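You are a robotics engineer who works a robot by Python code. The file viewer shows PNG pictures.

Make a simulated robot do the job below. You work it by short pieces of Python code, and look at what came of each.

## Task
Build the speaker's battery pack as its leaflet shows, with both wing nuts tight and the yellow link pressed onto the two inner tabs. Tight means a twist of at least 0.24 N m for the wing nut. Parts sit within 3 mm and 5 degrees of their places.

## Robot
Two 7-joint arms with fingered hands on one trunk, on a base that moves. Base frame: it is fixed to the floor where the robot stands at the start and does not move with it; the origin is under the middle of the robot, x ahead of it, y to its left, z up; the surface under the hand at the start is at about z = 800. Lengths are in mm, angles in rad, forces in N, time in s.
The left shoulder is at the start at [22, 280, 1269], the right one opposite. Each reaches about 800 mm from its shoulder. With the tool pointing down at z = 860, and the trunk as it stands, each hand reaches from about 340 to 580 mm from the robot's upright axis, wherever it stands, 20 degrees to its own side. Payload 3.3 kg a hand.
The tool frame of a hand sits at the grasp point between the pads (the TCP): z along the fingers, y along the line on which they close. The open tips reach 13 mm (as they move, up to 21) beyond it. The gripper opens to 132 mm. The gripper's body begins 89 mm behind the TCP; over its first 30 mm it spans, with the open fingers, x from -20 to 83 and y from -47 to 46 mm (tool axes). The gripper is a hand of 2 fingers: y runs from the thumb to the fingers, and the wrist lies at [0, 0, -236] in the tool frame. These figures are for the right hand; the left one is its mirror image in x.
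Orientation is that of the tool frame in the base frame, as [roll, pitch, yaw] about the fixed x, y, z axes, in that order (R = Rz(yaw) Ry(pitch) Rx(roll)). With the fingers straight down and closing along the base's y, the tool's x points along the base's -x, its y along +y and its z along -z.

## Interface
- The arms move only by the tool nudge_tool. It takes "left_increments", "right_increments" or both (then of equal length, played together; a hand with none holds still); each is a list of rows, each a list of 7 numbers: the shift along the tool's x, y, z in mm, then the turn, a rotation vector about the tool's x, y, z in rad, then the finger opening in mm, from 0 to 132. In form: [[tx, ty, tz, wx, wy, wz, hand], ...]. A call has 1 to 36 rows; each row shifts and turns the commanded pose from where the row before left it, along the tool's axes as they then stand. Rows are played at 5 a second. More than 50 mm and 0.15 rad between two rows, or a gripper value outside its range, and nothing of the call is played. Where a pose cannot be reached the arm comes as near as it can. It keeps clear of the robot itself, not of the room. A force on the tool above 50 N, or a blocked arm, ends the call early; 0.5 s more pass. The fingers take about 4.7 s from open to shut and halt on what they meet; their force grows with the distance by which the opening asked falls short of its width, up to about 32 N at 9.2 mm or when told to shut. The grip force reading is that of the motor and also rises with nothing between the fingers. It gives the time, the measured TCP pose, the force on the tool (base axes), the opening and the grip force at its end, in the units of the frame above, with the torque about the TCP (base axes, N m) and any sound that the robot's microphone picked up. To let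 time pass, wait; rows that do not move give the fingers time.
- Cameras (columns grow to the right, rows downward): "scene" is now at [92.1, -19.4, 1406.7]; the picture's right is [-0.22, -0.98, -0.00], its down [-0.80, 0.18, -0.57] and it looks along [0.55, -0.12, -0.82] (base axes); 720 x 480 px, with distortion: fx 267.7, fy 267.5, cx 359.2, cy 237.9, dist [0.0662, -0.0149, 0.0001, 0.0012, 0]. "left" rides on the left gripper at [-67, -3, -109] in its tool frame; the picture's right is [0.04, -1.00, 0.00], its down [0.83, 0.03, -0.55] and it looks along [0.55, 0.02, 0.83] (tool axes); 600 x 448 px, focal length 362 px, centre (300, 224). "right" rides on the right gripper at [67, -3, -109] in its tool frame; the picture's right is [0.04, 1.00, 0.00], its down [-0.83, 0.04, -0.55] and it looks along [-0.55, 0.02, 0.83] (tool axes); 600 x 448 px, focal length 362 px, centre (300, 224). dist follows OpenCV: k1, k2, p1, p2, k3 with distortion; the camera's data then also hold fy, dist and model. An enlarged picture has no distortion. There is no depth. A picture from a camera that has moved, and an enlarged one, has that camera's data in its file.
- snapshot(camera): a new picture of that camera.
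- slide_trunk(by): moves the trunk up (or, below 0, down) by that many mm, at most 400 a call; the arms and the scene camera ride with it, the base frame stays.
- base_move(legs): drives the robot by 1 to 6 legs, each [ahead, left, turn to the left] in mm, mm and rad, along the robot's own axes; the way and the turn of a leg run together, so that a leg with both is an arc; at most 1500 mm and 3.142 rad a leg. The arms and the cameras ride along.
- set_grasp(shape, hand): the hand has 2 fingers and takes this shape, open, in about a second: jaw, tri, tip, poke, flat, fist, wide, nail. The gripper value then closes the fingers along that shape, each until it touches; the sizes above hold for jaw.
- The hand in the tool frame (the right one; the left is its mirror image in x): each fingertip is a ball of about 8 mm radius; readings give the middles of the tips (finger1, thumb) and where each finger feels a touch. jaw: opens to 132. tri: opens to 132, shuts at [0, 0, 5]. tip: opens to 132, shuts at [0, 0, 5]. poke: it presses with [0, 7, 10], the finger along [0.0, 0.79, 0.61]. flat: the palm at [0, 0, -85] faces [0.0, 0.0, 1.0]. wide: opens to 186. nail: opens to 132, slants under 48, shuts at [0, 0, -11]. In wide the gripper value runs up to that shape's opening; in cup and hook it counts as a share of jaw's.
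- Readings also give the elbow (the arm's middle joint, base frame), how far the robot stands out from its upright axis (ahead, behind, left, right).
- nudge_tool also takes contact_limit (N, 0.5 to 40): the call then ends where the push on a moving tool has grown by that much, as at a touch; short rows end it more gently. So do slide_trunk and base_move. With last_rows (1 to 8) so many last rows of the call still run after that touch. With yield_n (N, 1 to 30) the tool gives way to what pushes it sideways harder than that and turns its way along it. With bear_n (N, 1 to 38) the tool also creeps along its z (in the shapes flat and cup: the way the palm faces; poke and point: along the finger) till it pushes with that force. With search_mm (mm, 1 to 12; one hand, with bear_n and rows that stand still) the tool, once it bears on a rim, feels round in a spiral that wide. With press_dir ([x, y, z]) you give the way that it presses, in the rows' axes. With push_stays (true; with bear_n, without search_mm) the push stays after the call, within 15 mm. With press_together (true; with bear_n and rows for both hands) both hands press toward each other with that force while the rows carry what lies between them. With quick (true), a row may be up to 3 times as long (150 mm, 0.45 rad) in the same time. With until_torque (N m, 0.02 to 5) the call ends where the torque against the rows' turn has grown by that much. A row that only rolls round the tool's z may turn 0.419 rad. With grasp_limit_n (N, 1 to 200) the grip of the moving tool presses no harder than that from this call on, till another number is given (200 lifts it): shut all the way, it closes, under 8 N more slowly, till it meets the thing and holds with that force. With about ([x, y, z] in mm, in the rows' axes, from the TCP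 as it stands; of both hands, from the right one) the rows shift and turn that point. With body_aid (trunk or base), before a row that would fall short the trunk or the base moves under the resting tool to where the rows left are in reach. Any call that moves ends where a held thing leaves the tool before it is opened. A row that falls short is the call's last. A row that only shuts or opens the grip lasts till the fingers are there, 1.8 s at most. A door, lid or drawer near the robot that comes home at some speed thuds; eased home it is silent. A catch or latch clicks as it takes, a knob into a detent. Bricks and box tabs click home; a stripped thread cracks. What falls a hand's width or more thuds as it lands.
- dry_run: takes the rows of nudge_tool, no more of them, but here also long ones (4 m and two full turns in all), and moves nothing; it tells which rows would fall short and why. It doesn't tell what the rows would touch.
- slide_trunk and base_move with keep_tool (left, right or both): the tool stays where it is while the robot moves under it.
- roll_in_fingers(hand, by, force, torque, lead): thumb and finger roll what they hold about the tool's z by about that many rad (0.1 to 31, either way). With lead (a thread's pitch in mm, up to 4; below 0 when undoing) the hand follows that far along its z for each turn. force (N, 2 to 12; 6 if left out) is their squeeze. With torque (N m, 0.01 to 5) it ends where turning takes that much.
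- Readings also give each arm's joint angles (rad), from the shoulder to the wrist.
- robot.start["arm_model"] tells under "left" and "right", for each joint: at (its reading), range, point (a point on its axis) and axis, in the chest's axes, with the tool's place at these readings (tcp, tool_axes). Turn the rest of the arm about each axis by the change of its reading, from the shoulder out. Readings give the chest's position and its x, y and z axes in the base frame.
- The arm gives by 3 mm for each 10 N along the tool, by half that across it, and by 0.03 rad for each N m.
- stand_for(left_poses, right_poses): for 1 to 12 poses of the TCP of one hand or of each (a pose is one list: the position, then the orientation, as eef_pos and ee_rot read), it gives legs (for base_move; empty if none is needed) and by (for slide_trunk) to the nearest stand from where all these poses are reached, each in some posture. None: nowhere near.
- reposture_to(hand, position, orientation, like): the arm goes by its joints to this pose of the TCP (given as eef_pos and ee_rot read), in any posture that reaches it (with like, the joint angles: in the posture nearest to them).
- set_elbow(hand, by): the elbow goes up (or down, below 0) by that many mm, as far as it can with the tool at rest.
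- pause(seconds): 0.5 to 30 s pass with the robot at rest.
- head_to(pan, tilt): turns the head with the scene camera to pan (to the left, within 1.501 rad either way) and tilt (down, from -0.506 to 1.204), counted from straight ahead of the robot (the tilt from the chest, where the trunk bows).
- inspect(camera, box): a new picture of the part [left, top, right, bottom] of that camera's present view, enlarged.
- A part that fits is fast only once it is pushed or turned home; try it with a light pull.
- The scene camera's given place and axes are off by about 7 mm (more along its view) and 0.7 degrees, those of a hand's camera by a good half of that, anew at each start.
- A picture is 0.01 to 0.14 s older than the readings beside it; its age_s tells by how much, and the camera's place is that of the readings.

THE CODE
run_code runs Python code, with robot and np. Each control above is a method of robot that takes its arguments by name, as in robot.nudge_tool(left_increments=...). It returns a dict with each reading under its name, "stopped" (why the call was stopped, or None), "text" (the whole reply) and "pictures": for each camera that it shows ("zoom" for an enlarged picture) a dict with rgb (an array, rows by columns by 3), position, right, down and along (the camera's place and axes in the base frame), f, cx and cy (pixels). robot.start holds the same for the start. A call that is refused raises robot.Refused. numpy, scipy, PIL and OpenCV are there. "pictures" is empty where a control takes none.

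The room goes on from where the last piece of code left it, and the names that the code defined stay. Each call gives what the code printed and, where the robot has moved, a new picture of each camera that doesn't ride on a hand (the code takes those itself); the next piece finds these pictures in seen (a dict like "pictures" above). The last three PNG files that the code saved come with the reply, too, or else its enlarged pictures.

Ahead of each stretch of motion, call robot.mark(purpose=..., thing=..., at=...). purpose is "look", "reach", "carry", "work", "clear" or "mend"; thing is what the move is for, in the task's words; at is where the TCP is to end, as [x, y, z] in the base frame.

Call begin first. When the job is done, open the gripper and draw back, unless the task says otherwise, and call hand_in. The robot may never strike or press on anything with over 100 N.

Request:
begin()

```text
The code runs in /workdir/runs/start0.
t: 0.0
left_eef_pos: [282.2, -30.5, 1134.4]
left_ee_rot: [3.14, -0.002, -3.141]
left_contact_force: [-0.5, -0.5, 0.0]
left_ft_torque: [0.03, 0.01, 0.0]
left_gripper_width: 131.8
left_finger_force: 0.0
left_shape: jaw
left_fingertips: [[-0.1, 73.8, 5.1], [-0.5, -75.0, 5.5]]
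left_joint angles: [2.559, -0.258, -1.981, 1.649, -0.73, 0.871, -1.042]
left_elbow: [184.5, 182.4, 1492.5]
right_eef_pos: [310.3, -361.1, 1035.3]
right_ee_rot: [3.141, 0.001, 3.141]
right_contact_force: [1.1, -0.3, 1.1]
right_ft_torque: [0.01, -0.01, 0.02]
right_gripper_width: 132.0
right_finger_force: 0.1
right_shape: jaw
right_fingertips: [[-0.1, 73.6, 5.2], [0.3, -73.6, 4.7]]
right_joint angles: [-0.56, 2.382, 0.454, 2.225, -0.939, 0.347, 1.185]
right_elbow: [160.4, -471.1, 1439.6]
trunk travel left (down, up): [-550.0, 211.0]
robot x, y, heading: [3.4, 4.2, 0.0]
stands out: [374.0, 280.0, 341.0, 549.0]
chest position: [5.6, -2.9, 1269.6]
chest axes: [[0.9999, 0.0, -0.0134], [0.0, 1.0, 0.002], [0.0134, -0.002, 0.9999]]
head pan, tilt: [-0.218, 0.963]
at 0 s; pictures: scene
```

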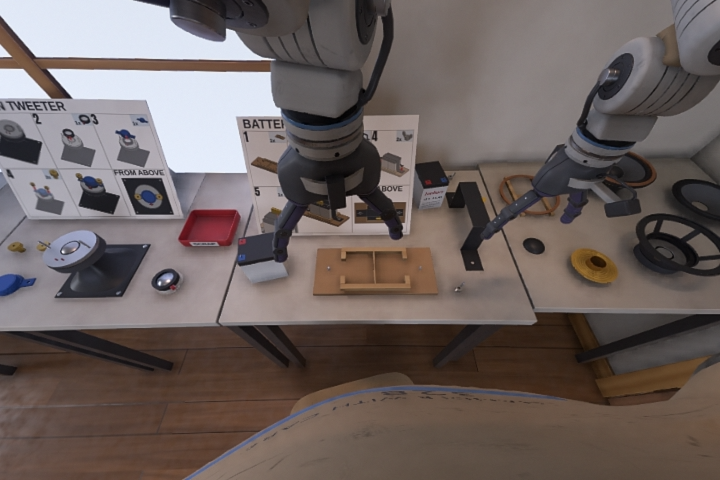

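```python
from PIL import Image
import json
print(robot.start.keys())
print(robot.start['arm_model'])
def save(p,name):
    Image.fromarray(p['rgb']).save(name)
for c in ['left','right']:
    r=robot.snapshot(camera=c)
    print(r['text'])
    p=r['pictures'][c]
    print({k:v for k,v in p.items() if k!='rgb'})
    save(p,c+'.png')
r=robot.inspect(camera='scene',box=[220,100,520,320])
print(r['text'])
p=r['pictures']['zoom'];print({k:v for k,v in p.items() if k!='rgb'},p['rgb'].shape)
save(p,'z.png')
```

```text
dict_keys(['stopped', 'text', 't', 'left_eef_pos', 'left_ee_rot', 'left_contact_force', 'left_ft_torque', 'left_gripper_width', 'left_finger_force', 'left_shape', 'left_fingertips', 'left_joint angles', 'left_elbow', 'right_eef_pos', 'right_ee_rot', 'right_contact_force', 'right_ft_torque', 'right_gripper_width', 'right_finger_force', 'right_shape', 'right_fingertips', 'right_joint angles', 'right_elbow', 'trunk travel left (down, up)', 'robot x, y, heading', 'stands out', 'chest position', 'chest axes', 'head pan, tilt', 'pictures', 'arm_model'])
{'left': {'at': [2.5583, -0.25813, -1.98095, 1.65003, -0.7299, 0.8704, -1.04179], 'range': [[-1.15192, 2.96706], [-0.40143, 2.56563], [-2.56563, 2.56563], [0.03491, 2.51327], [-1.46608, 1.46608], [-2.00713, 2.00713], [-3.00197, 3.00197]], 'point': [[16.3, 216.7, 0.5], [16.3, 282.7, 0.4], [62.7, 260.6, 71.0], [176.5, 183.7, 224.3], [224.1, 3.4, 152.1], [271.5, -24.1, 107.2], [272.4, -24.2, 52.2]], 'axis': [[0.0, -1.0, 0.002], [-0.8363, 0.0011, 0.5483], [-0.5301, 0.2537, -0.8091], [0.8227, 0.3847, -0.4185], [-0.5447, 0.3231, -0.7739], [0.5048, 0.8632, 0.0051], [-0.0152, 0.003, 0.9999]], 'slides': [False, False, False, False, False, False, False], 'tcp': [275.1, -24.8, -129.1], 'tool_axes': [[-0.9999, 0.0002, -0.0152], [0.0002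, 1.0, -0.003], [0.0152, -0.003, -0.9999]]}, 'right': {'at': [-0.5599, 2.38203, 0.45396, 2.22529, -0.93881, 0.34784, 1.18508], 'range': [[-1.15192, 2.96706], [-0.40143, 2.56563], [-2.56563, 2.56563], [0.03491, 2.51327], [-1.46608, 1.46608], [-2.00713, 2.00713], [-3.00197, 3.00197]], 'point': [[16.3, -211.6, 1.3], [16.3, -277.7, 1.5], [49.8, -337.8, 55.4], [154.1, -468.9, 174.9], [277.3, -346.1, 76.1], [300.7, -355.4, 10.0], [301.6, -355.6, -45.0]], 'axis': [[0.0, -1.0, 0.002], [-0.8488, 0.0011, 0.5287], [0.3833, -0.6874, 0.6168], [-0.045, 0.6531, 0.7559], [0.8657, -0.3521, 0.3558], [0.3756, 0.9268, 0.0031], [0.0159, -0.0031, -0.9999]], 'slides': [False, False, False, False, False, False, False], 'tcp': [304.5, -356.1, -226.3], 'tool_axes': [[-0.9999, -0.0006, -0.0159], [-0.0006, 1.0, -0.0031], [0.0159, -0.0031, -0.9999]]}}
taken
{'position': array([ 350.3,  -32.3, 1240.7]), 'right': array([-0.0405, -0.9992, -0.0015]), 'down': array([-0.8317,  0.0328,  0.5542]), 'along': array([-0.5537,  0.0237, -0.8324]), 'f': 362.0, 'cx': 300.0, 'cy': 224.0, 'age_s': 0.023}
taken
{'position': array([ 243. , -362.8, 1144.1]), 'right': array([-4.210e-02,  9.991e-01,  6.000e-04]), 'down': array([0.8326, 0.0348, 0.5528]), 'along': array([ 0.5522,  0.0237, -0.8333]), 'f': 362.0, 'cx': 300.0, 'cy': 224.0, 'age_s': 0.029}
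2.22 times; it has an f, cx and cy of its own
{'position': array([  92.1,  -19.4, 1406.7]), 'right': array([-0.2168, -0.9762, -0.0013]), 'down': array([-0.8033,  0.1792, -0.568 ]), 'along': array([ 0.5548, -0.1221, -0.823 ]), 'f': 593.4, 'cx': 337.8, 'cy': 301.1, 'age_s': 0.025} (482, 720, 3)
at 0 s; pictures: left.png, right.png, z.png
```

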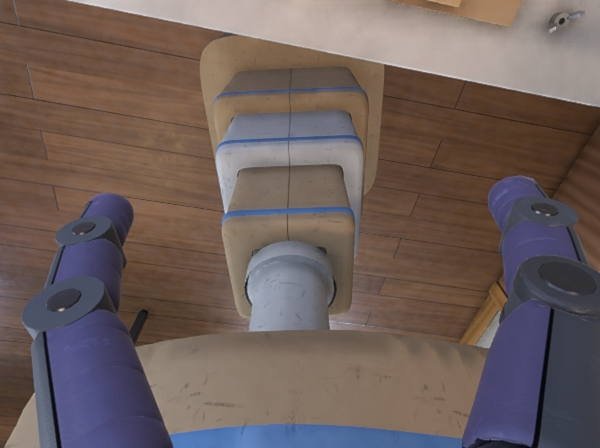

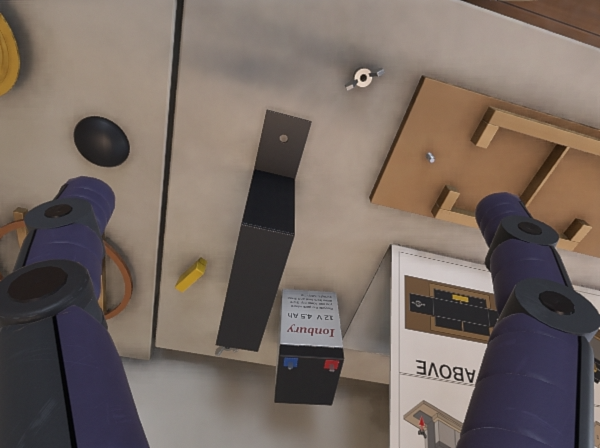

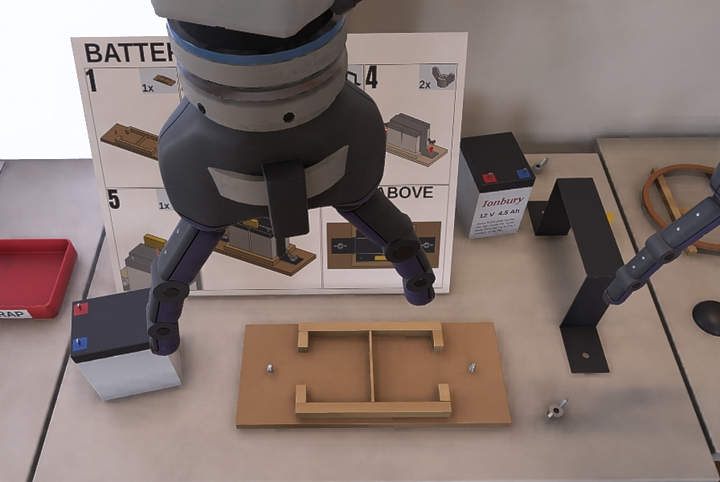

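```python
def zoom(cam,box,name):
    r=robot.inspect(camera=cam,box=box)
    p=r['pictures']['zoom']
    save(p,name)
    return p
z1=zoom('scene',[230,110,330,240],'z1.png')
z2=zoom('scene',[335,110,435,240],'z2.png')
z3=zoom('right',[385,240,515,448],'z3.png')
print(z1['rgb'].shape,z3['rgb'].shape)
```

```text
(482, 720, 3) (448, 600, 3)
at 0 s; pictures: z1.png, z2.png, z3.png
```

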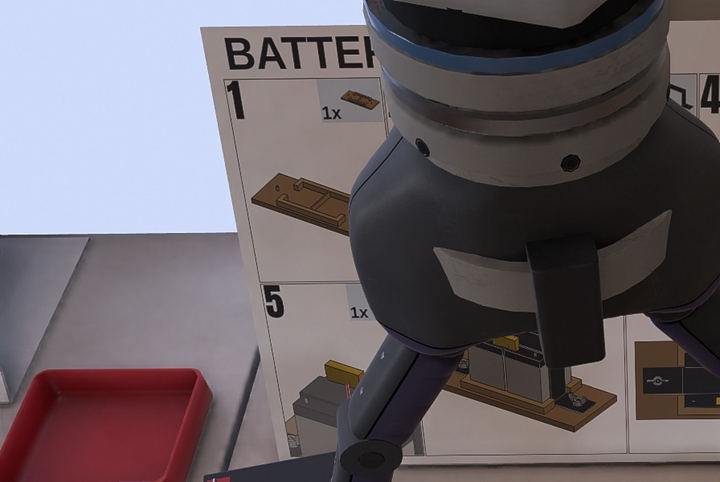

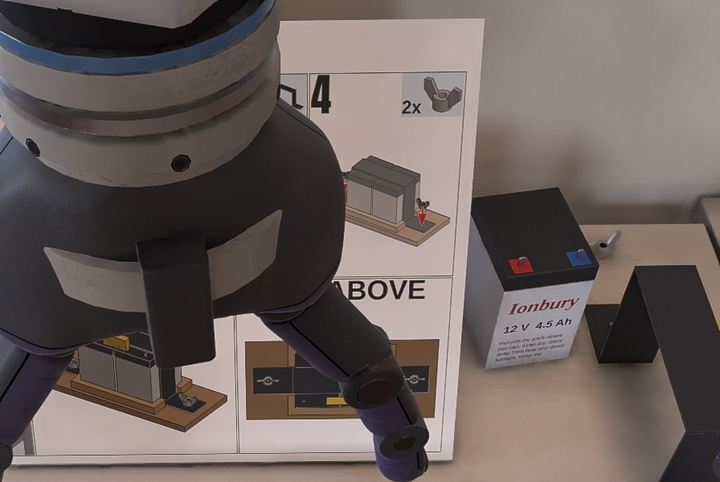

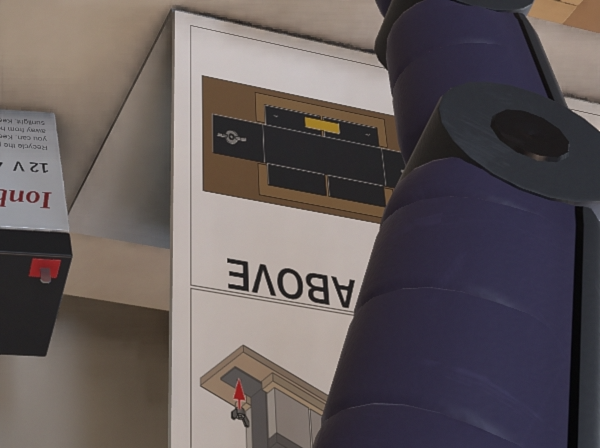

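```python
import cv2
from scipy.spatial.transform import Rotation as Rot
np.set_printoptions(precision=3,suppress=True,linewidth=150)
def ray(p,u,v):
    fy=p.get('fy',p['f'])
    if 'dist' in p and p['dist'] is not None:
        K=np.array([[p['f'],0,p['cx']],[0,fy,p['cy']],[0,0,1]])
        x,y=cv2.undistortPoints(np.array([[[u,v]]],float),K,np.array(p['dist'],float))[0,0]
    else:
        x=(u-p['cx'])/p['f'];y=(v-p['cy'])/fy
    d=np.array(p['along'])+x*np.array(p['right'])+y*np.array(p['down'])
    return np.array(p['position'],float),d/np.linalg.norm(d)
def hit(p,u,v,z):
    o,d=ray(p,u,v);return o+d*(z-o[2])/d[2]
def proj(p,X):
    X=np.atleast_2d(np.array(X,float))-np.array(p['position'])
    c=np.stack([X@p['right'],X@p['down'],X@p['along']],1)
    if 'dist' in p and p['dist'] is not None:
        K=np.array([[p['f'],0,p['cx']],[0,p.get('fy',p['f']),p['cy']],[0,0,1]])
        return cv2.projectPoints(c,np.zeros(3),np.zeros(3),K,np.array(p['dist'],float))[0][:,0]
    return np.stack([p['cx']+p['f']*c[:,0]/c[:,2],p['cy']+p['f']*c[:,1]/c[:,2]],1)
def tri(*obs):
    A=np.zeros((3,3));b=np.zeros(3);rs=[]
    for p,u,v in obs:
        o,d=ray(p,u,v);M=np.eye(3)-np.outer(d,d);A+=M;b+=M@o;rs.append((o,M))
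    X=np.linalg.solve(A,b)
    return X,[round(float(np.linalg.norm(M@(X-o))),1) for o,M in rs]
zt=zoom('scene',[310,230,445,310],'z1.png')
zb=zoom('scene',[200,215,320,295],'z2.png')
zs=zoom('scene',[400,150,540,300],'z3.png')
print({k:v for k,v in robot.start['pictures']['scene'].items() if k!='rgb'})
```

```text
{'position': array([  92.1,  -19.4, 1406.7]), 'right': array([-0.217, -0.976, -0.001]), 'down': array([-0.803,  0.179, -0.568]), 'along': array([ 0.555, -0.122, -0.823]), 'f': 267.7, 'cx': 359.2, 'cy': 237.9, 'fy': 267.5, 'dist': array([ 0.066, -0.015,  0.   ,  0.001,  0.   ]), 'model': 'radial', 'age_s': 0.025}
at 0 s; pictures: z1.png, z2.png, z3.png
```

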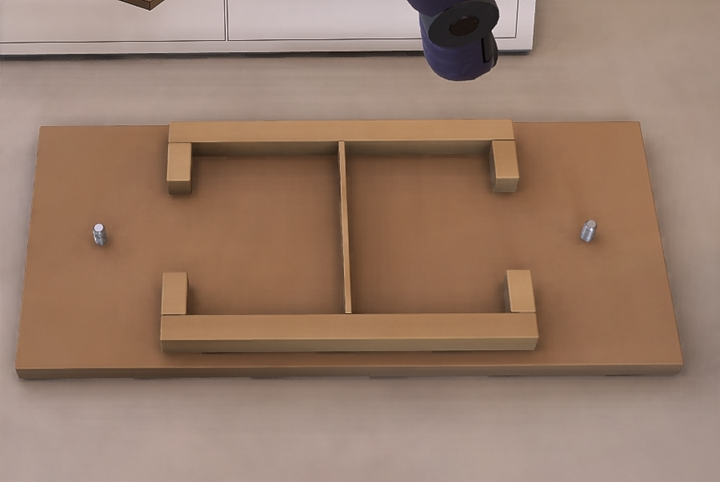

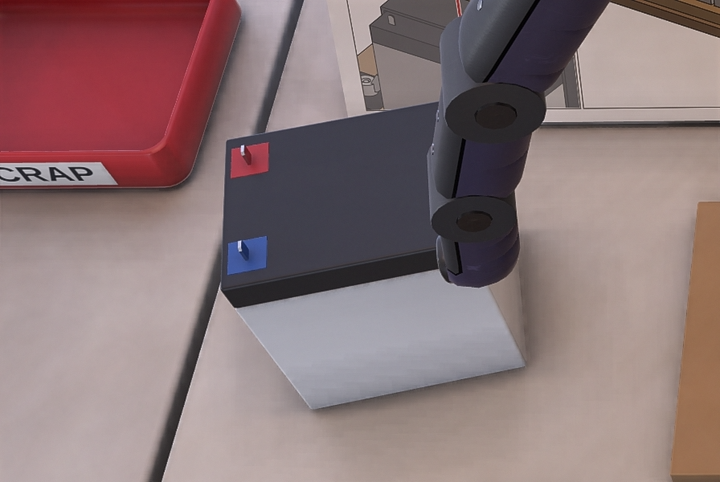

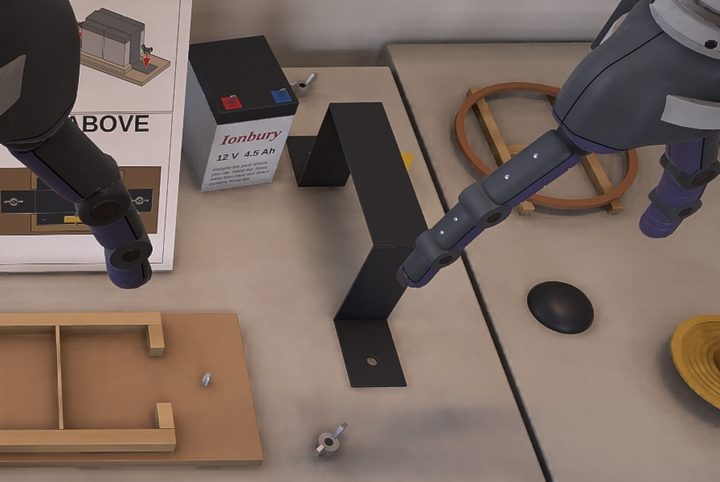

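```python
R0=robot.snapshot(camera='right')['pictures']['right']
L0=robot.snapshot(camera='left')['pictures']['left']
S0=robot.start['pictures']['scene']
ra=zoom('right',[330,40,600,260],'z1.png')
rb=zoom('right',[160,240,380,420],'z2.png')
rc=zoom('right',[200,90,380,260],'z3.png')
```

```text
at 0 s; pictures: z1.png, z2.png, z3.png
```

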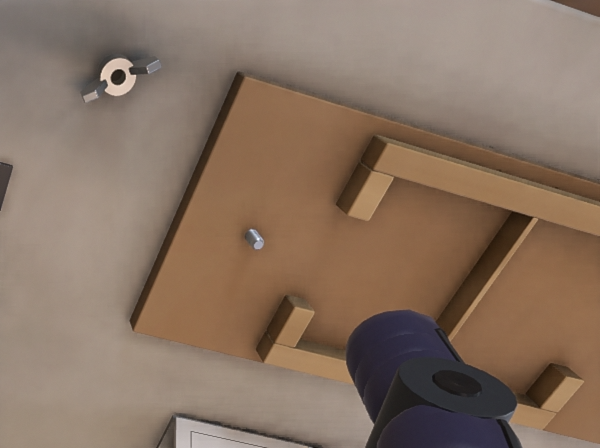

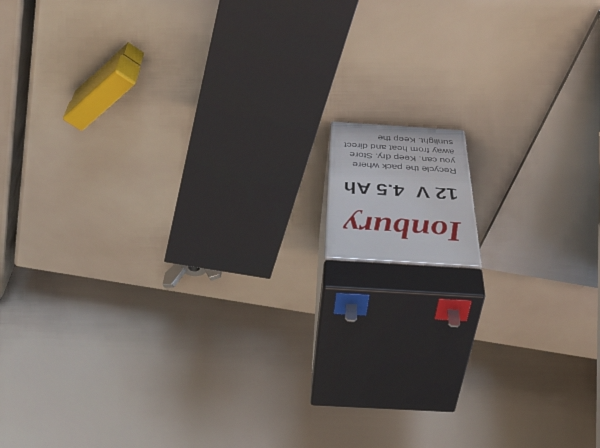

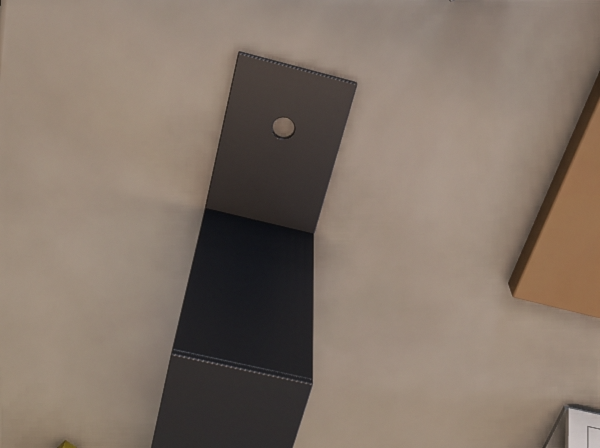

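```python
T=lambda n,*o: print(n,*tri(*o))
T('stud R top',(zt,592,223),(ra,258,244))
T('board nearR top',(zt,683,364),(ra,244,76))
T('board farR top',(zt,640,122),(ra,135,332))
T('rail nearR top outer',(zt,538,337),(ra,386,143))
T('rail stub near top inner',(zt,507,270),(ra,369,220))
T('rail stub near top outer',(zt,530,270),(ra,348,215))
T('rail stub far top inner',(zt,496,178),(ra,315,312))
T('div near',(zt,348,313),(ra,535,218))
T('nut1',(zs,328,440),(ra,118,77))
T('strap hole',(zs,372,361),(rc,284,127))
T('strap foot cornerL',(zs,350,387),(rc,357,83))
T('strap foot cornerR',(zs,407,386),(rc,239,52))
T('strap top nearL',(zs,373,246),(rc,312,383))
T('strap top farL',(zs,329,103),(rb,271,277))
T('strap top farR',(zs,381,102),(rb,165,262))
T('bat top farL',(zs,189,44),(rb,455,411))
T('bat top farR',(zs,264,35),(rb,311,404))
T('bat top nearL',(zs,215,116),(rb,484,297))
T('bat top nearR',(zs,299,103),(rb,323,288))
T('bat bot nearL',(zs,202,191),(rb,464,130))
T('bat bot nearR',(zs,272,182),(rb,332,122))
for n,uv,z in [('board nearL',(16,369),812),('board farL',(40,127),812),('nearR',(683,364),812),('farR',(640,122),812),('studL',(99,227),825),('studR',(592,223),825)]:
    print(n,hit(zt,*uv,z))
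for uv in [(227,141),(222,289),(436,250),(437,103)]: print(hit(zb,*uv,900))
for uv in [(312,409),(524,367)]: print(hit(zb,*uv,800))
```

```text
stud R top [ 371.272 -233.721  827.252] [3.9, 3.9]
board nearR top [ 301.97 -252.9   813.78] [3.6, 3.6]
board farR top [ 425.017 -280.296  816.854] [4.7, 4.7]
rail nearR top outer [ 323.097 -190.953  827.601] [4.0, 4.0]
rail stub near top inner [ 356.559 -187.723  829.08 ] [4.3, 4.3]
rail stub near top outer [ 354.557 -197.798  828.888] [4.4, 4.4]
rail stub far top inner [ 403.751 -198.135  828.534] [4.6, 4.6]
div near [ 352.483 -113.262  828.223] [4.6, 4.6]
nut1 [ 305.576 -305.787  813.071] [2.8, 2.8]
strap hole [ 365.199 -373.422  803.918] [3.4, 3.4]
strap foot cornerL [ 348.556 -347.501  801.263] [3.5, 3.5]
strap foot cornerR [ 338.688 -390.048  803.347] [3.4, 3.4]
strap top nearL [ 408.918 -359.6    904.119] [3.6, 3.6]
strap top farL [ 550.721 -390.036  907.663] [4.3, 4.3]
strap top farR [ 541.475 -431.55   908.83 ] [4.5, 4.5]
bat top farL [ 650.97  -305.314  903.201] [5.3, 5.3]
bat top farR [ 645.673 -373.091  904.768] [5.1, 5.1]
bat top nearL [ 568.507 -299.904  898.609] [6.8, 6.8]
bat top nearR [ 559.902 -368.752  904.565] [5.1, 5.1]
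bat bot nearL [ 562.594 -302.535  806.877] [4.8, 4.8]
bat bot nearR [ 559.413 -369.471  806.766] [5.2, 5.2]
board nearL [360.416  33.38  812.   ]
board farL [483.521   6.623 812.   ]
nearR [ 298.829 -253.992  812.   ]
farR [ 422.302 -281.303  812.   ]
studL [415.183 -13.253 825.   ]
studR [ 368.068 -234.225  825.   ]
[492.239 174.17  900.   ]
[426.295 173.916 900.   ]
[426.062  98.439 900.   ]
[492.946  95.383 900.   ]
[426.431 174.279 800.   ]
[426.752  88.275 800.   ]
at 0 s; pictures: none, as the robot has not moved
```

```python
for n,uv,z in [('table nearL',(219,322),800),('table nearR',(536,320),800),('table farR',(477,169),800),('leaf botR',(409,235),800),('leaf botL',(262,234),800)]:
    print(n,hit(S0,*uv,z))
print('nut2',hit(zs,300,88,808),hit(rb,194,270,808))
print('link',hit(rb,100,95,815),hit(zs,407,160,815))
print('leaf top', tri((z2,453,276),(z3,190,287)), tri((z2,454,461),(z3,175,10)), hit(z2,484,19,1000))
def pose(x,y,z,yaw): return [x,y,z,np.pi,0,yaw]
d=np.deg2rad
for name,L,Rr in [('batL',[pose(460,131,875,np.pi),pose(460,131,960,np.pi),pose(400,-86,890,np.pi+d(78))],None),
  ('batR a',None,[pose(606,-337,875,d(180+87)),pose(384,-160,890,d(180+78))]),
  ('batR b',None,[pose(606,-337,875,d(87)),pose(384,-160,890,d(78))]),
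  ('nut2',None,[pose(640,-430,815,d(180)),pose(415,-13,840,d(180)),pose(368,-234,840,d(180))]),
  ('nut2only',None,[pose(640,-430,815,d(180))]),
  ('nut1',None,[pose(305,-305,815,d(180)),pose(415,-13,840,d(180)),pose(368,-234,840,d(180))]),
  ]:
    kw={}
    if L: kw['left_poses']=L
    if Rr: kw['right_poses']=Rr
    try:
        r=robot.stand_for(**kw);print(name,r['text'])
    except robot.Refused as e: print(name,e)
```

```text
table nearL [346.834 244.88  800.   ]
table nearR [ 200.198 -443.211  800.   ]
table farR [ 685.33  -545.839  800.   ]
leaf botR [ 480.635 -245.945  800.   ]
leaf botL [572.362 149.928 800.   ]
nut2 [ 661.86  -440.015  808.   ] [ 685.455 -448.848  808.   ]
link [ 545.284 -483.653  815.   ] [ 544.82  -492.748  815.   ]
leaf top (array([ 550.725, -251.971,  927.975]), [4.8, 4.8]) (array([ 481.691, -246.896,  810.296]), [5.3, 5.3]) [ 717.646 -318.749 1000.   ]
batL legs: [[75.0, -75.0, 0.0]]
by: 0.0
batR a legs: [[150.0, 0.0, 0.0]]
by: -100.0
batR b legs: [[75.0, 0.0, 0.0], [0.0, 0.0, 0.262]]
by: -200.0
nut2 legs: [[75.0, -150.0, 0.0], [0.0, 0.0, 0.524]]
by: 0.0
nut2only legs: [[150.0, 0.0, 0.0], [0.0, 0.0, 0.262]]
by: -100.0
nut1 legs: [[75.0, 75.0, 0.0]]
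by: 0.0
at 0 s; pictures: scene
```

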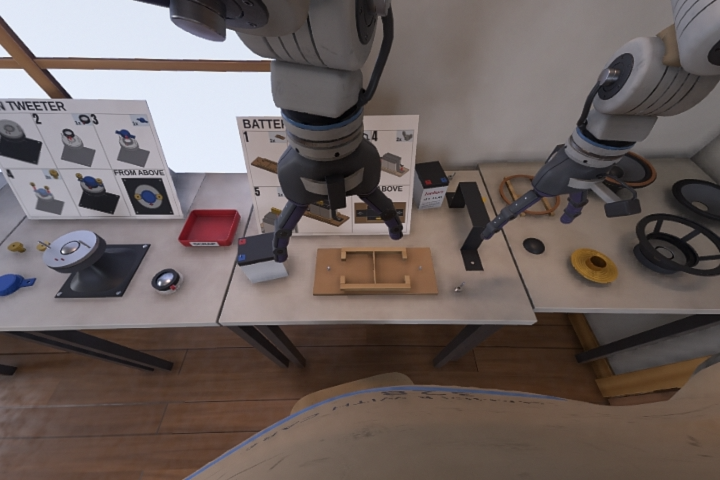

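```python
from scipy.optimize import least_squares
AM=robot.start['arm_model']
def fk(side,q,full=False):
    m=AM[side];R=np.eye(3);t=np.zeros(3);pts=[]
    for i in range(7):
        a=np.array(m['axis'][i]);a=a/np.linalg.norm(a);p=np.array(m['point'][i])
        pts.append(R@p+t)
        th=q[i]-m['at'][i]
        K=np.array([[0,-a[2],a[1]],[a[2],0,-a[0]],[-a[1],a[0],0]])
        Ri=np.eye(3)+np.sin(th)*K+(1-np.cos(th))*K@K
        t=R@(p-Ri@p)+t;R=R@Ri
    P=R@np.array(m['tcp'])+t;Rt=R@np.array(m['tool_axes']).T
    return (P,Rt,np.array(pts)) if full else (P,Rt)
def chest(s): return np.array(s['chest position']),np.array(s['chest axes']).T
def RPY(r): return Rot.from_euler('xyz',r).as_matrix()
def Rdown(yaw): return RPY([np.pi,0,yaw])
def ik(side,P,R,C,q0,w=0.02):
    c,A=C;Pl=A.T@(np.array(P)-c);Rl=A.T@R
    rg=np.array(AM[side]['range']);q0=np.clip(q0,rg[:,0]+1e-3,rg[:,1]-1e-3)
    def f(q):
        p,r=fk(side,q)
        return np.r_[p-Pl,300*Rot.from_matrix(r@Rl.T).as_rotvec(),w*(q-q0)]
    s=least_squares(f,q0,bounds=(rg[:,0],rg[:,1]),max_nfev=60)
    return s.x,np.linalg.norm(s.fun[:6])
C0=chest(robot.start)
for sd in ['left','right']:
    p,r,pts=fk(sd,robot.start[sd+'_joint angles'],True);print(C0[1]@p+C0[0],robot.start[sd+'_eef_pos']);
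    p,r,pts=fk(sd,np.zeros(7),True);print(p,'\n',r,'\n',pts)
for uv in [(290,290),(290,243),(290,205),(290,168),(290,140),(290,114),(290,88),(290,68),(290,30)]:
    o,dd=ray(L0,*uv);print(uv,[ (x,round((o+dd*(x-o[0])/dd[0])[2])) for x in (0,60,80,100,120,140,280)])
for uv in [(221,215),(353,213),(215,147),(362,141),(213,97),(365,92)]:
    o,dd=ray(L0,*uv);print(uv,[(o+dd*(x-o[0])/dd[0]).round() for x in (80,100,120)])
```

```text
[ 279.194  -27.59  1137.197] [282.2, -30.5, 1134.4]
[  18.54   281.184 -795.974] 
 [[ 0.     1.     0.003]
 [ 1.    -0.    -0.002]
 [-0.002  0.003 -1.   ]] 
 [[  16.3    216.7      0.5  ]
 [  16.318  282.7      0.341]
 [  16.458  282.578  -86.984]
 [  45.398  282.258 -290.766]
 [  17.677  281.82  -488.802]
 [  17.931  281.71  -559.646]
 [  18.069  281.507 -614.653]]
[ 307.285 -358.69  1038.536] [310.3, -361.1, 1035.3]
[  18.644 -279.109 -794.833] 
 [[ 0.     1.     0.003]
 [ 1.    -0.    -0.002]
 [-0.002  0.003 -1.   ]] 
 [[  16.3   -211.6      1.3  ]
 [  16.264 -277.7      1.49 ]
 [  16.515 -277.846  -85.914]
 [  45.462 -278.242 -289.649]
 [  17.757 -278.58  -487.77 ]
 [  17.943 -278.675 -558.503]
 [  18.065 -278.759 -613.511]]
(290, 290) [(0, 877), (60, 939), (80, 960), (100, 981), (120, 1002), (140, 1022), (280, 1168)]
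(290, 243) [(0, 769), (60, 850), (80, 877), (100, 903), (120, 930), (140, 957), (280, 1146)]
(290, 205) [(0, 648), (60, 749), (80, 783), (100, 817), (120, 851), (140, 885), (280, 1122)]
(290, 168) [(0, 482), (60, 612), (80, 655), (100, 699), (120, 742), (140, 785), (280, 1088)]
(290, 140) [(0, 305), (60, 465), (80, 518), (100, 572), (120, 625), (140, 679), (280, 1053)]
(290, 114) [(0, 72), (60, 272), (80, 339), (100, 405), (120, 472), (140, 539), (280, 1006)]
(290, 88) [(0, -277), (60, -17), (80, 69), (100, 156), (120, 243), (140, 329), (280, 936)]
(290, 68) [(0, -692), (60, -361), (80, -250), (100, -140), (120, -30), (140, 81), (280, 853)]
(290, 30) [(0, -2461), (60, -1827), (80, -1616), (100, -1405), (120, -1193), (140, -982), (280, 498)]
(221, 215) [array([ 80.,  92., 805.]), array([100.,  83., 837.]), array([120.,  74., 869.])]
(353, 213) [array([ 80., -95., 811.]), array([100., -90., 843.]), array([120., -86., 875.])]
(215, 147) [array([ 80., 153., 542.]), array([100., 139., 593.]), array([120., 125., 645.])]
(362, 141) [array([  80., -146.,  539.]), array([ 100., -137.,  591.]), array([ 120., -129.,  643.])]
(213, 97) [array([ 80., 238., 140.]), array([100., 218., 222.]), array([120., 198., 303.])]
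(365, 92) [array([  80., -208.,  155.]), array([ 100., -195.,  236.]), array([ 120., -182.,  316.])]
at 0 s; pictures: none, as the robot has not moved
```

```python
def Rz(a): return Rot.from_euler('z',a).as_matrix()
def standC(x,y,h,dz):
    return (Rz(h)@(C0[0]-np.array([3.4,4.2,0]))+np.array([x,y,dz]),Rz(h)@C0[1])
qL=np.array(robot.start['left_joint angles']);qR=np.array(robot.start['right_joint angles'])
def margin(side,q):
    rg=np.array(AM[side]['range']);return np.min(np.minimum(q-rg[:,0],rg[:,1]-q)[:6])
PL=[('batL',(460,131,875)),('plL',(400,-86,890)),('plLup',(400,-86,940))]
PR=[('batR',(606,-337,875)),('batRup',(606,-337,1000)),('plR',(384,-160,890)),('strap',(475,-395,900)),('strapPl',(392,-123,1030)),('n1',(305,-305,815)),('n2',(678,-446,815)),('link',(545,-488,815)),('sL',(415,-13,830)),('sR',(368,-234,830)),('lp',(360,-116,930))]
for st in [(90,-40,.26,-100),(100,0,.26,-100),(80,-50,.35,-100),(110,-20,.17,-150),(90,-40,.26,-150),(70,-100,.35,-100),(100,-40,.26,-50)]:
    C=standC(*st);print(st,'normal',round(st[0]*.978-st[1]*.208))
    for sd,PP,q0 in (('left',PL,qL),('right',PR,qR)):
        for n,P in PP:
            q,e=ik(sd,P,Rdown(np.pi),C,q0,w=0.3)
            if st==(90,-40,.26,-100): print('  ',n,q.round(2),round(e,1),round(margin(sd,q),2))
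            else: print('  ',n,round(e),round(margin(sd,q),2),end=';')
    print()
```

```text
(90, -40, 0.26, -100) normal 96
   batL [ 2.13 -0.19 -2.49  1.52 -0.55  0.57 -1.63] 0.0 0.08
   plL [ 1.75 -0.4  -1.66  1.32 -1.36  0.18 -1.66] 41.1 0.0
   plLup [ 1.99 -0.4  -1.71  1.36 -1.26  0.4  -1.58] 39.1 0.0
   batR [-0.98  2.53  0.42  1.54 -0.79  0.49  1.11] 0.0 0.04
   batRup [-0.72  2.57  0.47  1.48 -1.09  0.72  0.95] 0.0 0.0
   plR [-1.15  2.57  1.22  2.44 -1.17  0.12  2.1 ] 27.1 0.0
   strap [-0.48  2.15  0.21  2.16 -1.    0.23  1.13] 0.0 0.35
   strapPl [-0.91  2.57  1.56  2.31 -1.34  0.6   2.09] 37.3 0.0
   n1 [-1.11  2.57  0.24  2.51 -0.51 -0.37  1.65] 48.7 0.0
   n2 [-1.15  2.57 -0.03  1.17 -0.23  0.69  1.13] 27.2 0.0
   link [-0.89  2.15  0.15  1.6  -0.73  0.32  0.75] 0.0 0.26
   sL [-1.15  2.57  1.03  2.24 -0.84  0.04  1.87] 142.6 0.0
   sR [-1.15  2.57  0.79  2.51 -0.95 -0.2   1.99] 7.6 0.0
   lp [-1.15  2.57  1.45  2.47 -1.24  0.27  2.2 ] 53.2 0.0

(100, 0, 0.26, -100) normal 98
   batL 0 0.12;   plL 66 0.0;   plLup 64 0.0;   batR 0 0.13;   batRup 0 0.03;   plR 6 0.0;   strap 0 0.37;   strapPl 10 0.0;   n1 51 0.0;   n2 25 0.0;   link 0 0.33;   sL 115 0.0;   sR 18 0.0;   lp 31 0.0;
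(80, -50, 0.35, -100) normal 89
   batL 0 0.04;   plL 55 0.0;   plLup 53 0.0;   batR 0 0.15;   batRup 0 0.06;   plR 16 0.0;   strap 0 0.29;   strapPl 25 0.0;   n1 57 0.0;   n2 14 0.0;   link 0 0.43;   sL 127 0.0;   sR 12 0.0;   lp 43 0.0;
(110, -20, 0.17, -150) normal 112
   batL 0 0.17;   plL 31 0.0;   plLup 28 0.0;   batR 0 0.0;   batRup 7 0.0;   plR 22 0.0;   strap 0 0.33;   strapPl 43 0.0;   n1 67 0.0;   n2 19 0.0;   link 0 0.32;   sL 135 0.0;   sR 18 0.0;   lp 52 0.0;
(90, -40, 0.26, -150) normal 96
   batL 0 0.11;   plL 39 0.0;   plLup 37 0.0;   batR 0 0.02;   batRup 0 0.0;   plR 17 0.0;   strap 0 0.35;   strapPl 39 0.0;   n1 70 0.0;   n2 6 0.0;   link 0 0.41;   sL 128 0.0;   sR 17 0.0;   lp 48 0.0;
(70, -100, 0.35, -100) normal 89
   batL 0 0.0;   plL 26 0.0;   plLup 25 0.0;   batR 0 0.03;   batRup 0 0.0;   plR 46 0.0;   strap 0 0.28;   strapPl 59 0.0;   n1 48 0.0;   n2 18 0.0;   link 0 0.3;   sL 162 0.0;   sR 24 0.0;   lp 73 0.0;
(100, -40, 0.26, -50) normal 106
   batL 0 0.06;   plL 41 0.0;   plLup 39 0.0;   batR 0 0.05;   batRup 0 0.03;   plR 45 0.0;   strap 0 0.35;   strapPl 40 0.0;   n1 41 0.0;   n2 51 0.0;   link 0 0.07;   sL 164 0.0;   sR 34 0.0;   lp 66 0.0;
at 0 s; pictures: none, as the robot has not moved
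```

```python
import time
def fkJ(side,q):
    m=AM[side];R=np.eye(3);t=np.zeros(3);pts=[];axs=[]
    for i in range(7):
        a=m['_a'][i];p=m['_p'][i];K=m['_K'][i]
        pts.append(R@p+t);axs.append(R@a)
        th=q[i]-m['at'][i]
        Ri=np.eye(3)+np.sin(th)*K+(1-np.cos(th))*m['_K2'][i]
        t=R@(p-Ri@p)+t;R=R@Ri
    P=R@m['_tcp']+t;Rt=R@m['_R'];pts=np.array(pts);axs=np.array(axs)
    return P,Rt,np.vstack([np.cross(axs,P-pts).T,300*axs.T]),pts
import copy
AM=copy.deepcopy(robot.start['arm_model'])
for sd,m in AM.items():
    m['_a']=[np.array(a)/np.linalg.norm(a) for a in m['axis']];m['_p']=np.array(m['point'])
    m['_K']=[np.array([[0,-a[2],a[1]],[a[2],0,-a[0]],[-a[1],a[0],0]]) for a in m['_a']];m['_K2']=[K@K for K in m['_K']]
    m['_tcp']=np.array(m['tcp']);m['_R']=Rot.from_matrix(np.array(m['tool_axes']).T).as_matrix();m['_rg']=np.array(m['range'])
def ik(side,P,R,C,q0,mg=0.06,it=60):
    c,A=C;Pl=A.T@(np.array(P)-c);Rl=A.T@R;rg=AM[side]['_rg'];lo=rg[:,0]+mg;hi=rg[:,1]-mg
    q=np.clip(np.array(q0,float),lo,hi)
    for k in range(it):
        p,r,J,pts=fkJ(side,q);e=np.r_[Pl-p,300*cv2.Rodrigues(Rl@r.T)[0].ravel()]
        if np.linalg.norm(e)<.3:break
        free=np.ones(7,bool)
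        for _ in range(4):
            Jf=J*free;dq=Jf.T@np.linalg.solve(Jf@Jf.T+400*np.eye(6),e)
            bad=((q<=lo+1e-6)&(dq<0))|((q>=hi-1e-6)&(dq>0))
            if not bad.any():break
            free&=~bad
        dq*=min(1,.4/max(1e-9,np.abs(dq).max()))
        if np.abs(dq).max()<2e-4:break
        q=np.clip(q+dq,lo,hi)
    return q,np.linalg.norm(e)
qR2=np.array([1.9,0.5,-2.0,1.8,-1.,0.2,1.])
t0=time.time()
res=[]
for x in (60,100,130):
  for y in (-80,-40,0,40):
    for h in (-.2,0,.15,.3):
      for dz in (0,-70,-140):
        if x*.978-y*.208>135: continue
        C=standC(x,y,h,dz);es=[]
        for sd,PP,q0 in (('left',PL,qL),('right',PR,qR2)):
            for n,P in PP:
                es.append(ik(sd,P,Rdown(np.pi),C,q0,it=30)[1])
        res.append((sum(es),(x,y,h,dz),np.round(es)))
res.sort(key=lambda r:r[0])
print([n for n,_ in PL+PR],time.time()-t0)
for r in res[:15]:print(r)
```

```text
['batL', 'plL', 'plLup', 'batR', 'batRup', 'plR', 'strap', 'strapPl', 'n1', 'n2', 'link', 'sL', 'sR', 'lp'] 3.7546262741088867
(np.float64(36.1637685069948), (100, -80, 0.15, 0), array([ 0.,  5.,  3.,  0.,  0.,  0.,  0.,  0.,  0., 27.,  0.,  0.,  0.,  0.]))
(np.float64(38.10198383910661), (100, -80, 0.15, -70), array([ 0.,  2.,  0.,  0.,  0.,  0.,  0.,  0., 26.,  9.,  0.,  0.,  0.,  0.]))
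(np.float64(64.47376544472915), (100, -40, 0, -70), array([ 0.,  0.,  0.,  0.,  0.,  0.,  0.,  0.,  4., 59.,  0.,  0.,  0.,  0.]))
(np.float64(65.0697604631383), (100, -80, 0.15, -140), array([ 0.,  0.,  0.,  0.,  0.,  0.,  0.,  0., 57.,  6.,  0.,  0.,  0.,  0.]))
(np.float64(67.57307531175995), (100, -80, 0.3, 0), array([ 0., 34., 33.,  0.,  0.,  0.,  0.,  0.,  0.,  0.,  0.,  0.,  0.,  0.]))
(np.float64(71.97136176994232), (100, -40, 0, 0), array([ 0.,  2.,  0.,  0.,  0.,  0.,  0.,  0.,  0., 69.,  0.,  0.,  0.,  0.]))
(np.float64(71.98319937987115), (60, -80, 0.15, -70), array([ 0., 10.,  9.,  0.,  0.,  0.,  0.,  0.,  1., 50.,  0.,  0.,  0.,  0.]))
(np.float64(76.017495512304), (100, -80, 0, -70), array([ 0.,  0.,  0.,  0.,  0.,  0.,  0.,  0.,  0., 52.,  0., 23.,  0.,  0.]))
(np.float64(87.29930412241428), (60, -80, 0.15, 0), array([ 0., 13., 11.,  0.,  0.,  0.,  0.,  0.,  0., 60.,  0.,  2.,  0.,  0.]))
(np.float64(91.22999336032844), (100, -80, 0, 0), array([ 0.,  0.,  0.,  0.,  0.,  0.,  0.,  0.,  0., 64.,  0., 25.,  0.,  0.]))
(np.float64(94.76176784266113), (100, -40, 0, -140), array([ 0.,  0.,  0.,  0.,  6.,  0.,  0.,  0., 33., 54.,  0.,  0.,  0.,  0.]))
(np.float64(95.34034786145924), (100, -40, 0.15, 0), array([ 0., 31., 30.,  0.,  0.,  0.,  0.,  0.,  0., 34.,  0.,  0.,  0.,  0.]))
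(np.float64(99.5799679262356), (100, -80, 0, -140), array([ 0.,  0.,  0.,  0.,  5.,  0.,  0.,  0., 26., 47.,  0., 20.,  0.,  0.]))
(np.float64(102.21266743779374), (60, -80, 0.15, -140), array([ 0.,  9.,  9.,  0.,  7.,  0.,  0.,  0., 29., 47.,  0.,  0.,  0.,  0.]))
(np.float64(106.21818059733137), (100, -40, 0.15, -70), array([ 0., 29., 28.,  0.,  0.,  0.,  0.,  0., 32., 17.,  0.,  0.,  0.,  0.]))
at 0 s; pictures: none, as the robot has not moved
```

```python
res=[]
PR1=[p for p in PR if p[0] not in('n2',)]
for x in (80,95,110):
  for y in (-120,-100,-80,-60,-40):
    for h in (-.05,0,.05,.1,.15):
      for dz in (0,):
        C=standC(x,y,h,dz);es=[]
        for sd,PP,q0 in (('left',PL,qL),('right',PR1,qR2)):
            for n,P in PP:
                es.append(ik(sd,P,Rdown(np.pi),C,q0,it=30,mg=.14)[1])
        res.append((round(sum(es)),(x,y,h,dz),np.round(es)))
res.sort(key=lambda r:r[0])
print([n for n,_ in PL+PR1])
for r in res[:12]:print(r)
C=standC(100,-80,0.05,0)
for sd,PP,q0 in (('left',PL,qL),('right',PR1,qR2),('right',PR1,qR)):
    for n,P in PP:
        q,e=ik(sd,P,Rdown(np.pi),C,q0,mg=.1);print(sd,n,q.round(2),round(e),(C[1]@fkJ(sd,q)[3][3]+C[0]).round())
```

```text
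['batL', 'plL', 'plLup', 'batR', 'batRup', 'plR', 'strap', 'strapPl', 'n1', 'link', 'sL', 'sR', 'lp']
(30, (110, -80, 0.05, 0), array([ 0.,  0.,  0.,  0.,  0.,  0.,  0.,  0.,  0.,  0., 29.,  0.,  0.]))
(32, (95, -80, 0.05, 0), array([ 0.,  1.,  0.,  0.,  0.,  0.,  0.,  0.,  0.,  0., 30.,  0.,  0.]))
(33, (110, -100, 0.1, 0), array([ 0.,  0.,  0.,  0.,  0.,  0.,  0.,  0.,  0.,  0., 32.,  0.,  0.]))
(33, (110, -60, 0, 0), array([ 0.,  4.,  2.,  0.,  0.,  0.,  0.,  0.,  0.,  0., 25.,  0.,  0.]))
(34, (95, -100, 0.1, 0), array([ 0.,  0.,  0.,  0.,  0.,  0.,  0.,  0.,  0.,  0., 33.,  0.,  0.]))
(34, (95, -60, 0, 0), array([ 0.,  4.,  2.,  0.,  0.,  0.,  0.,  0.,  0.,  0., 27.,  0.,  0.]))
(34, (110, -100, 0.15, 0), array([ 0.,  6.,  5.,  0.,  0.,  0.,  0.,  0.,  0.,  0., 22.,  0.,  0.]))
(35, (80, -80, 0.05, 0), array([ 0.,  2.,  0.,  0.,  0.,  0.,  0.,  0.,  0.,  0., 32.,  0.,  0.]))
(36, (80, -100, 0.1, 0), array([ 0.,  0.,  0.,  0.,  0.,  0.,  0.,  0.,  0.,  0., 34.,  0.,  0.]))
(36, (110, -60, -0.05, 0), array([ 0.,  0.,  0.,  0.,  0.,  0.,  0.,  0.,  0.,  0., 35.,  0.,  0.]))
(36, (110, -40, -0.05, 0), array([ 0.,  8.,  6.,  0.,  0.,  0.,  0.,  0.,  0.,  0., 22.,  0.,  0.]))
(37, (95, -120, 0.15, 0), array([ 0.,  0.,  0.,  0.,  0.,  0.,  0.,  0.,  0.,  0., 36.,  0.,  0.]))
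left batL [ 1.83  0.23 -2.41  1.75 -0.76  0.12 -1.73] 0 [ 386.  258. 1321.]
left plL [ 1.64 -0.3  -1.99  1.45 -1.14  0.11 -1.43] 0 [ 381.   99. 1276.]
left plLup [ 1.86 -0.3  -2.01  1.56 -1.05  0.27 -1.32] 0 [ 374.   99. 1332.]
right batR [ 1.61  0.25 -2.25  0.93 -1.02  0.4   0.84] 0 [ 423. -400. 1261.]
right batRup [ 1.9   0.29 -2.22  1.09 -1.21  0.53  0.84] 0 [ 412. -412. 1344.]
right plR [ 1.66  0.05 -2.    1.92 -1.14 -0.07  1.89] 0 [ 424. -337. 1281.]
right strap [ 1.79  0.76 -2.19  1.85 -1.08  0.02  1.1 ] 0 [ 367. -536. 1301.]
right strapPl [ 2.    0.   -1.76  1.91 -1.25  0.33  1.97] 0 [ 400. -324. 1383.]
right n1 [ 1.43  0.47 -2.25  2.27 -1.04 -0.57  1.74] 0 [ 402. -461. 1211.]
right link [ 1.54  0.67 -2.3   1.16 -0.85  0.24  0.64] 0 [ 380. -516. 1240.]
right sL [ 1.21 -0.3  -1.64  1.04 -1.37 -0.33  1.36] 22 [ 377. -238. 1170.]
right sR [ 1.51  0.26 -2.14  2.01 -1.06 -0.3   1.75] 0 [ 421. -400. 1235.]
right lp [ 1.75 -0.1  -1.9   1.93 -1.19  0.04  2.05] 0 [ 414. -295. 1310.]
right batR [-1.05  2.47  0.54  1.79 -0.61  0.17  1.1 ] 124 [ 359. -523. 1364.]
right batRup [-1.05  2.47  0.9   1.67 -1.02  0.31  1.03] 76 [ 360. -517. 1372.]
right plR [-1.05  2.47  0.77  2.38 -0.68 -0.04  1.56] 156 [ 360. -519. 1369.]
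right strap [-1.05  2.47  0.49  1.98 -0.7   0.09  1.18] 26 [ 359. -524. 1363.]
right strapPl [-1.05  2.47  1.3   2.39 -1.02  0.24  1.83] 137 [ 358. -513. 1383.]
right n1 [-1.05  2.47  0.22  2.41 -0.39 -0.26  1.26] 113 [ 357. -530. 1359.]
right link [-1.05  2.47  0.12  1.73 -0.34  0.18  0.97] 90 [ 355. -532. 1357.]
right sL [-1.05  2.47  0.61  2.22 -0.33 -0.03  1.29] 310 [ 360. -522. 1366.]
right sR [-1.05  2.47  0.45  2.36 -0.49 -0.16  1.36] 141 [ 359. -525. 1362.]
right lp [-1.05  2.47  0.95  2.41 -0.77  0.05  1.7 ] 170 [ 360. -517. 1374.]
at 0 s; pictures: none, as the robot has not moved
```

```python
import pickle
PICS={}
ST=dict(robot.start)
def upd(r):
    for k,v in r.items():
        if k not in('pictures',): ST[k]=v
    return r
def show(r,h=None):
    print('t',r.get('t'),'stopped:',r.get('stopped'))
    for sd in ([h] if h else ['left','right']):
        print(sd,*[f"{k}={r.get(sd+'_'+k)}" for k in('eef_pos','ee_rot','contact_force','ft_torque','gripper_width','finger_force','fingertips','joint angles')])
    known=set(robot.start.keys())
    for k,v in r.items():
        if k not in known: print('  +',k,v)
def Z(cam,box,name):
    p=robot.inspect(camera=cam,box=[int(round(b)) for b in box])['pictures']['zoom'] if box is not None else robot.snapshot(camera=cam)['pictures'][cam]
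    p=dict(p);p['cam']=cam;p['st']={k:v for k,v in ST.items() if k not in('pictures','arm_model','text')};PICS[name]=p;save(p,name+'.png');return p
def ZP(cam,X,half,name):
    p=robot.snapshot(camera=cam)['pictures'][cam];u,v=proj(p,X)[0];H,W=p['rgb'].shape[:2]
    hv=half*H/W;u=np.clip(u,half,W-half);v=np.clip(v,hv,H-hv)
    return Z(cam,[u-half,v-hv,u+half,v+hv],name)
for n,p,c in [('zt',zt,'scene'),('zb',zb,'scene'),('zs',zs,'scene'),('z2',z2,'scene'),('ra',ra,'right'),('rb',rb,'right'),('rc',rc,'right'),('z3',z3,'right'),('R0',R0,'right'),('L0',L0,'left')]:
    p['cam']=c;p['st']={k:v for k,v in ST.items() if k not in('pictures','arm_model','text')};PICS[n]=p
ZP('scene',(600,-380,850),55,'s0_far');ZP('scene',(350,-330,810),60,'s0_near')
ZP('right',(305,-305,810),50,'r0_nut');ZP('right',(545,-490,812),50,'r0_link');ZP('right',(370,-234,820),50,'r0_stud')
Z('left',[380,0,600,164],'l0_nut')
def cur(h): return np.array(ST[h+'_eef_pos'],float),RPY(ST[h+'_ee_rot'])
OPEN={'left':132.,'right':132.}
def plan(h,wps,v=40,w=0.13,sm=3,start=None):
    """wps: list of dict(p,R,g,v,w). smooth rows in the tool frame"""
    P,R=cur(h) if start is None else start;g=OPEN[h]
    Ps=[P];rv=[np.zeros(3)];gs=[g];ts=[0.];Rs=[R]
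    for wp in wps:
        p=np.array(wp.get('p',Ps[-1]),float);r=wp.get('R',Rs[-1]);gg=wp.get('g',gs[-1])
        a=Rot.from_matrix(r@Rs[-1].T).as_rotvec()
        dt=max(np.linalg.norm(p-Ps[-1])/wp.get('v',v),np.linalg.norm(a)/wp.get('w',w),wp.get('n',0),1e-3)
        Ps.append(p);Rs.append(r);gs.append(gg);ts.append(ts[-1]+dt)
    ts=np.array(ts);N=int(np.ceil(ts[-1]+sm-1e-6));ts=ts*(N-sm)/ts[-1]
    from scipy.spatial.transform import Slerp
    sl=Slerp(ts,Rot.from_matrix(Rs));Ps=np.array(Ps)
    rows=[];pp,rp=P,R;poses=[]
    for k in range(1,N+1):
        tt=np.clip(np.linspace(k-sm,k,21),0,ts[-1])
        p=np.array([np.interp(tt,ts,Ps[:,i]).mean() for i in range(3)]);r=sl(tt).mean().as_matrix()
        gg=float(np.interp(min(k,ts[-1]),ts,gs))
        rows.append([*map(float,rp.T@(p-pp)),*map(float,Rot.from_matrix(rp.T@r).as_rotvec()),gg]);pp,rp=p,r;poses.append((p,r))
    return rows,poses
def play(h,rows,quiet=False,**kw):
    for i in range(0,len(rows),36):
        r=upd(robot.nudge_tool(**{h+'_increments':rows[i:i+36]},**kw));OPEN[h]=rows[i:i+36][-1][6]
        if r['stopped']:break
    if not quiet: show(r,h)
    return r
def dry(h,rows): print(len(rows),'rows:',robot.dry_run(**{h+'_increments':rows[:36]})['text'])
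robot.mark(purpose='reach',thing='left battery',at=[374,-104,1134])
r=upd(robot.base_move(legs=[[92,-74,0]]));print(r['text'])
```

```text
t: 1.7
left_eef_pos: [373.4, -104.4, 1132.5]
left_ee_rot: [3.138, -0.004, -3.141]
left_contact_force: [0.2, 0.8, -0.9]
left_ft_torque: [-0.04, -0.05, -0.01]
left_gripper_width: 131.8
left_finger_force: 0.1
left_shape: jaw
left_fingertips: [[-0.1, 73.8, 5.1], [-0.5, -75.0, 5.5]]
left_joint angles: [2.557, -0.26, -1.981, 1.648, -0.73, 0.873, -1.042]
left_elbow: [275.8, 105.9, 1489.5]
right_eef_pos: [401.8, -437.0, 1034.8]
right_ee_rot: [3.138, -0.005, 3.141]
right_contact_force: [0.8, -0.5, -0.4]
right_ft_torque: [-0.01, -0.02, -0.02]
right_gripper_width: 132.0
right_finger_force: 0.1
right_shape: jaw
right_fingertips: [[-0.1, 73.6, 5.2], [0.3, -73.6, 4.7]]
right_joint angles: [-0.562, 2.382, 0.454, 2.222, -0.937, 0.351, 1.182]
right_elbow: [253.5, -544.6, 1439.4]
trunk travel left (down, up): [-550.0, 211.0]
robot x, y, heading: [93.2, -77.8, -0.005]
stands out: [374.0, 298.0, 341.0, 550.0]
chest position: [98.3, -78.6, 1269.3]
chest axes: [[0.9999, 0.0001, -0.014], [0.0, 1.0, 0.0026], [0.014, -0.0026, 0.9999]]
head pan, tilt: [-0.218, 0.963]
at 2 s; pictures: scene, r0_link.png, r0_stud.png, l0_nut.png
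```

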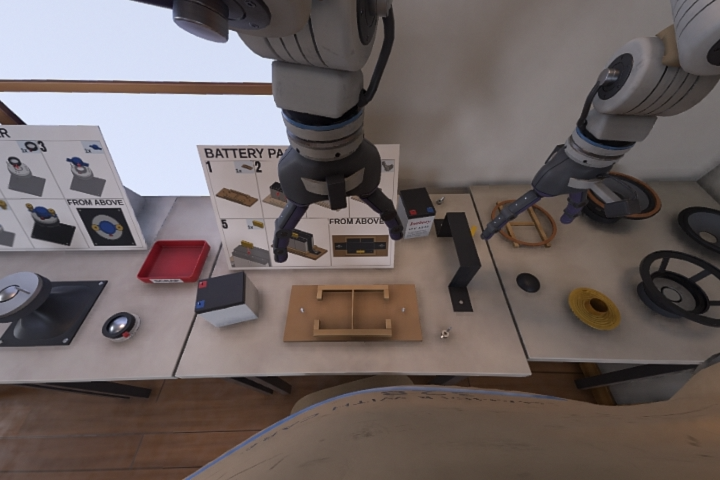

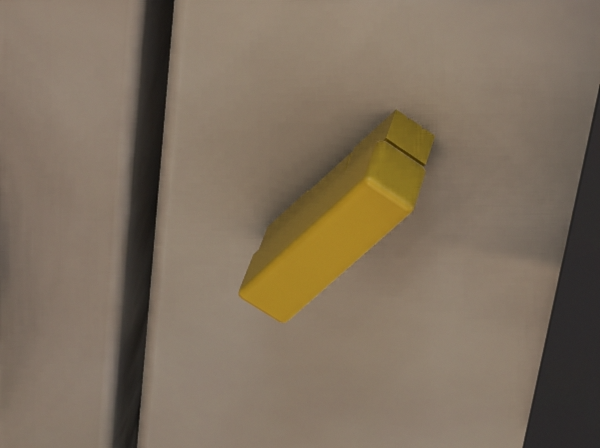

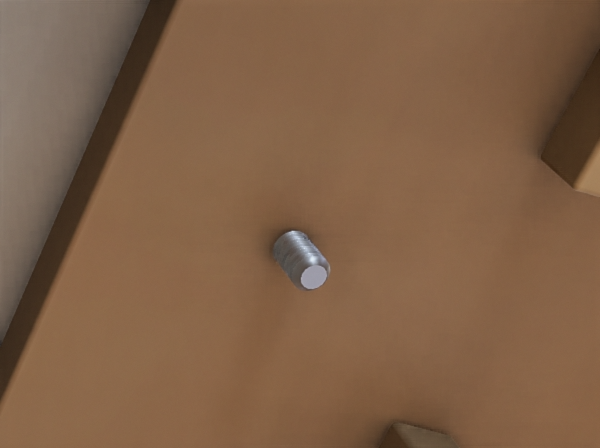

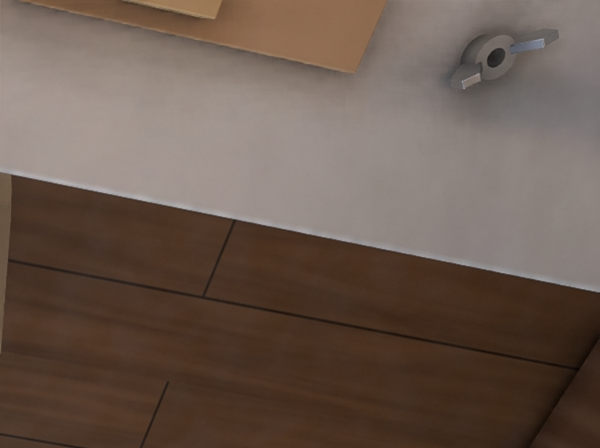

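```python
Z('scene',None,'S1');Z('right',None,'R1')
Z('left',None,'L1')
ZP('scene',(392,-123,815),75,'s1_tray');ZP('scene',(460,131,860),60,'s1_batL')
print({k:v for k,v in PICS['S1'].items() if k not in('rgb','st')})
```

```text
{'position': array([ 184.7,  -95. , 1406.7]), 'right': array([-0.217, -0.976, -0.002]), 'down': array([-0.804,  0.179, -0.568]), 'along': array([ 0.554, -0.122, -0.823]), 'f': 267.7, 'cx': 359.2, 'cy': 237.9, 'fy': 267.5, 'dist': array([ 0.066, -0.015,  0.   ,  0.001,  0.   ]), 'model': 'radial', 'age_s': 0.02, 'cam': 'scene'}
at 2 s; pictures: L1.png, s1_tray.png, s1_batL.png
```

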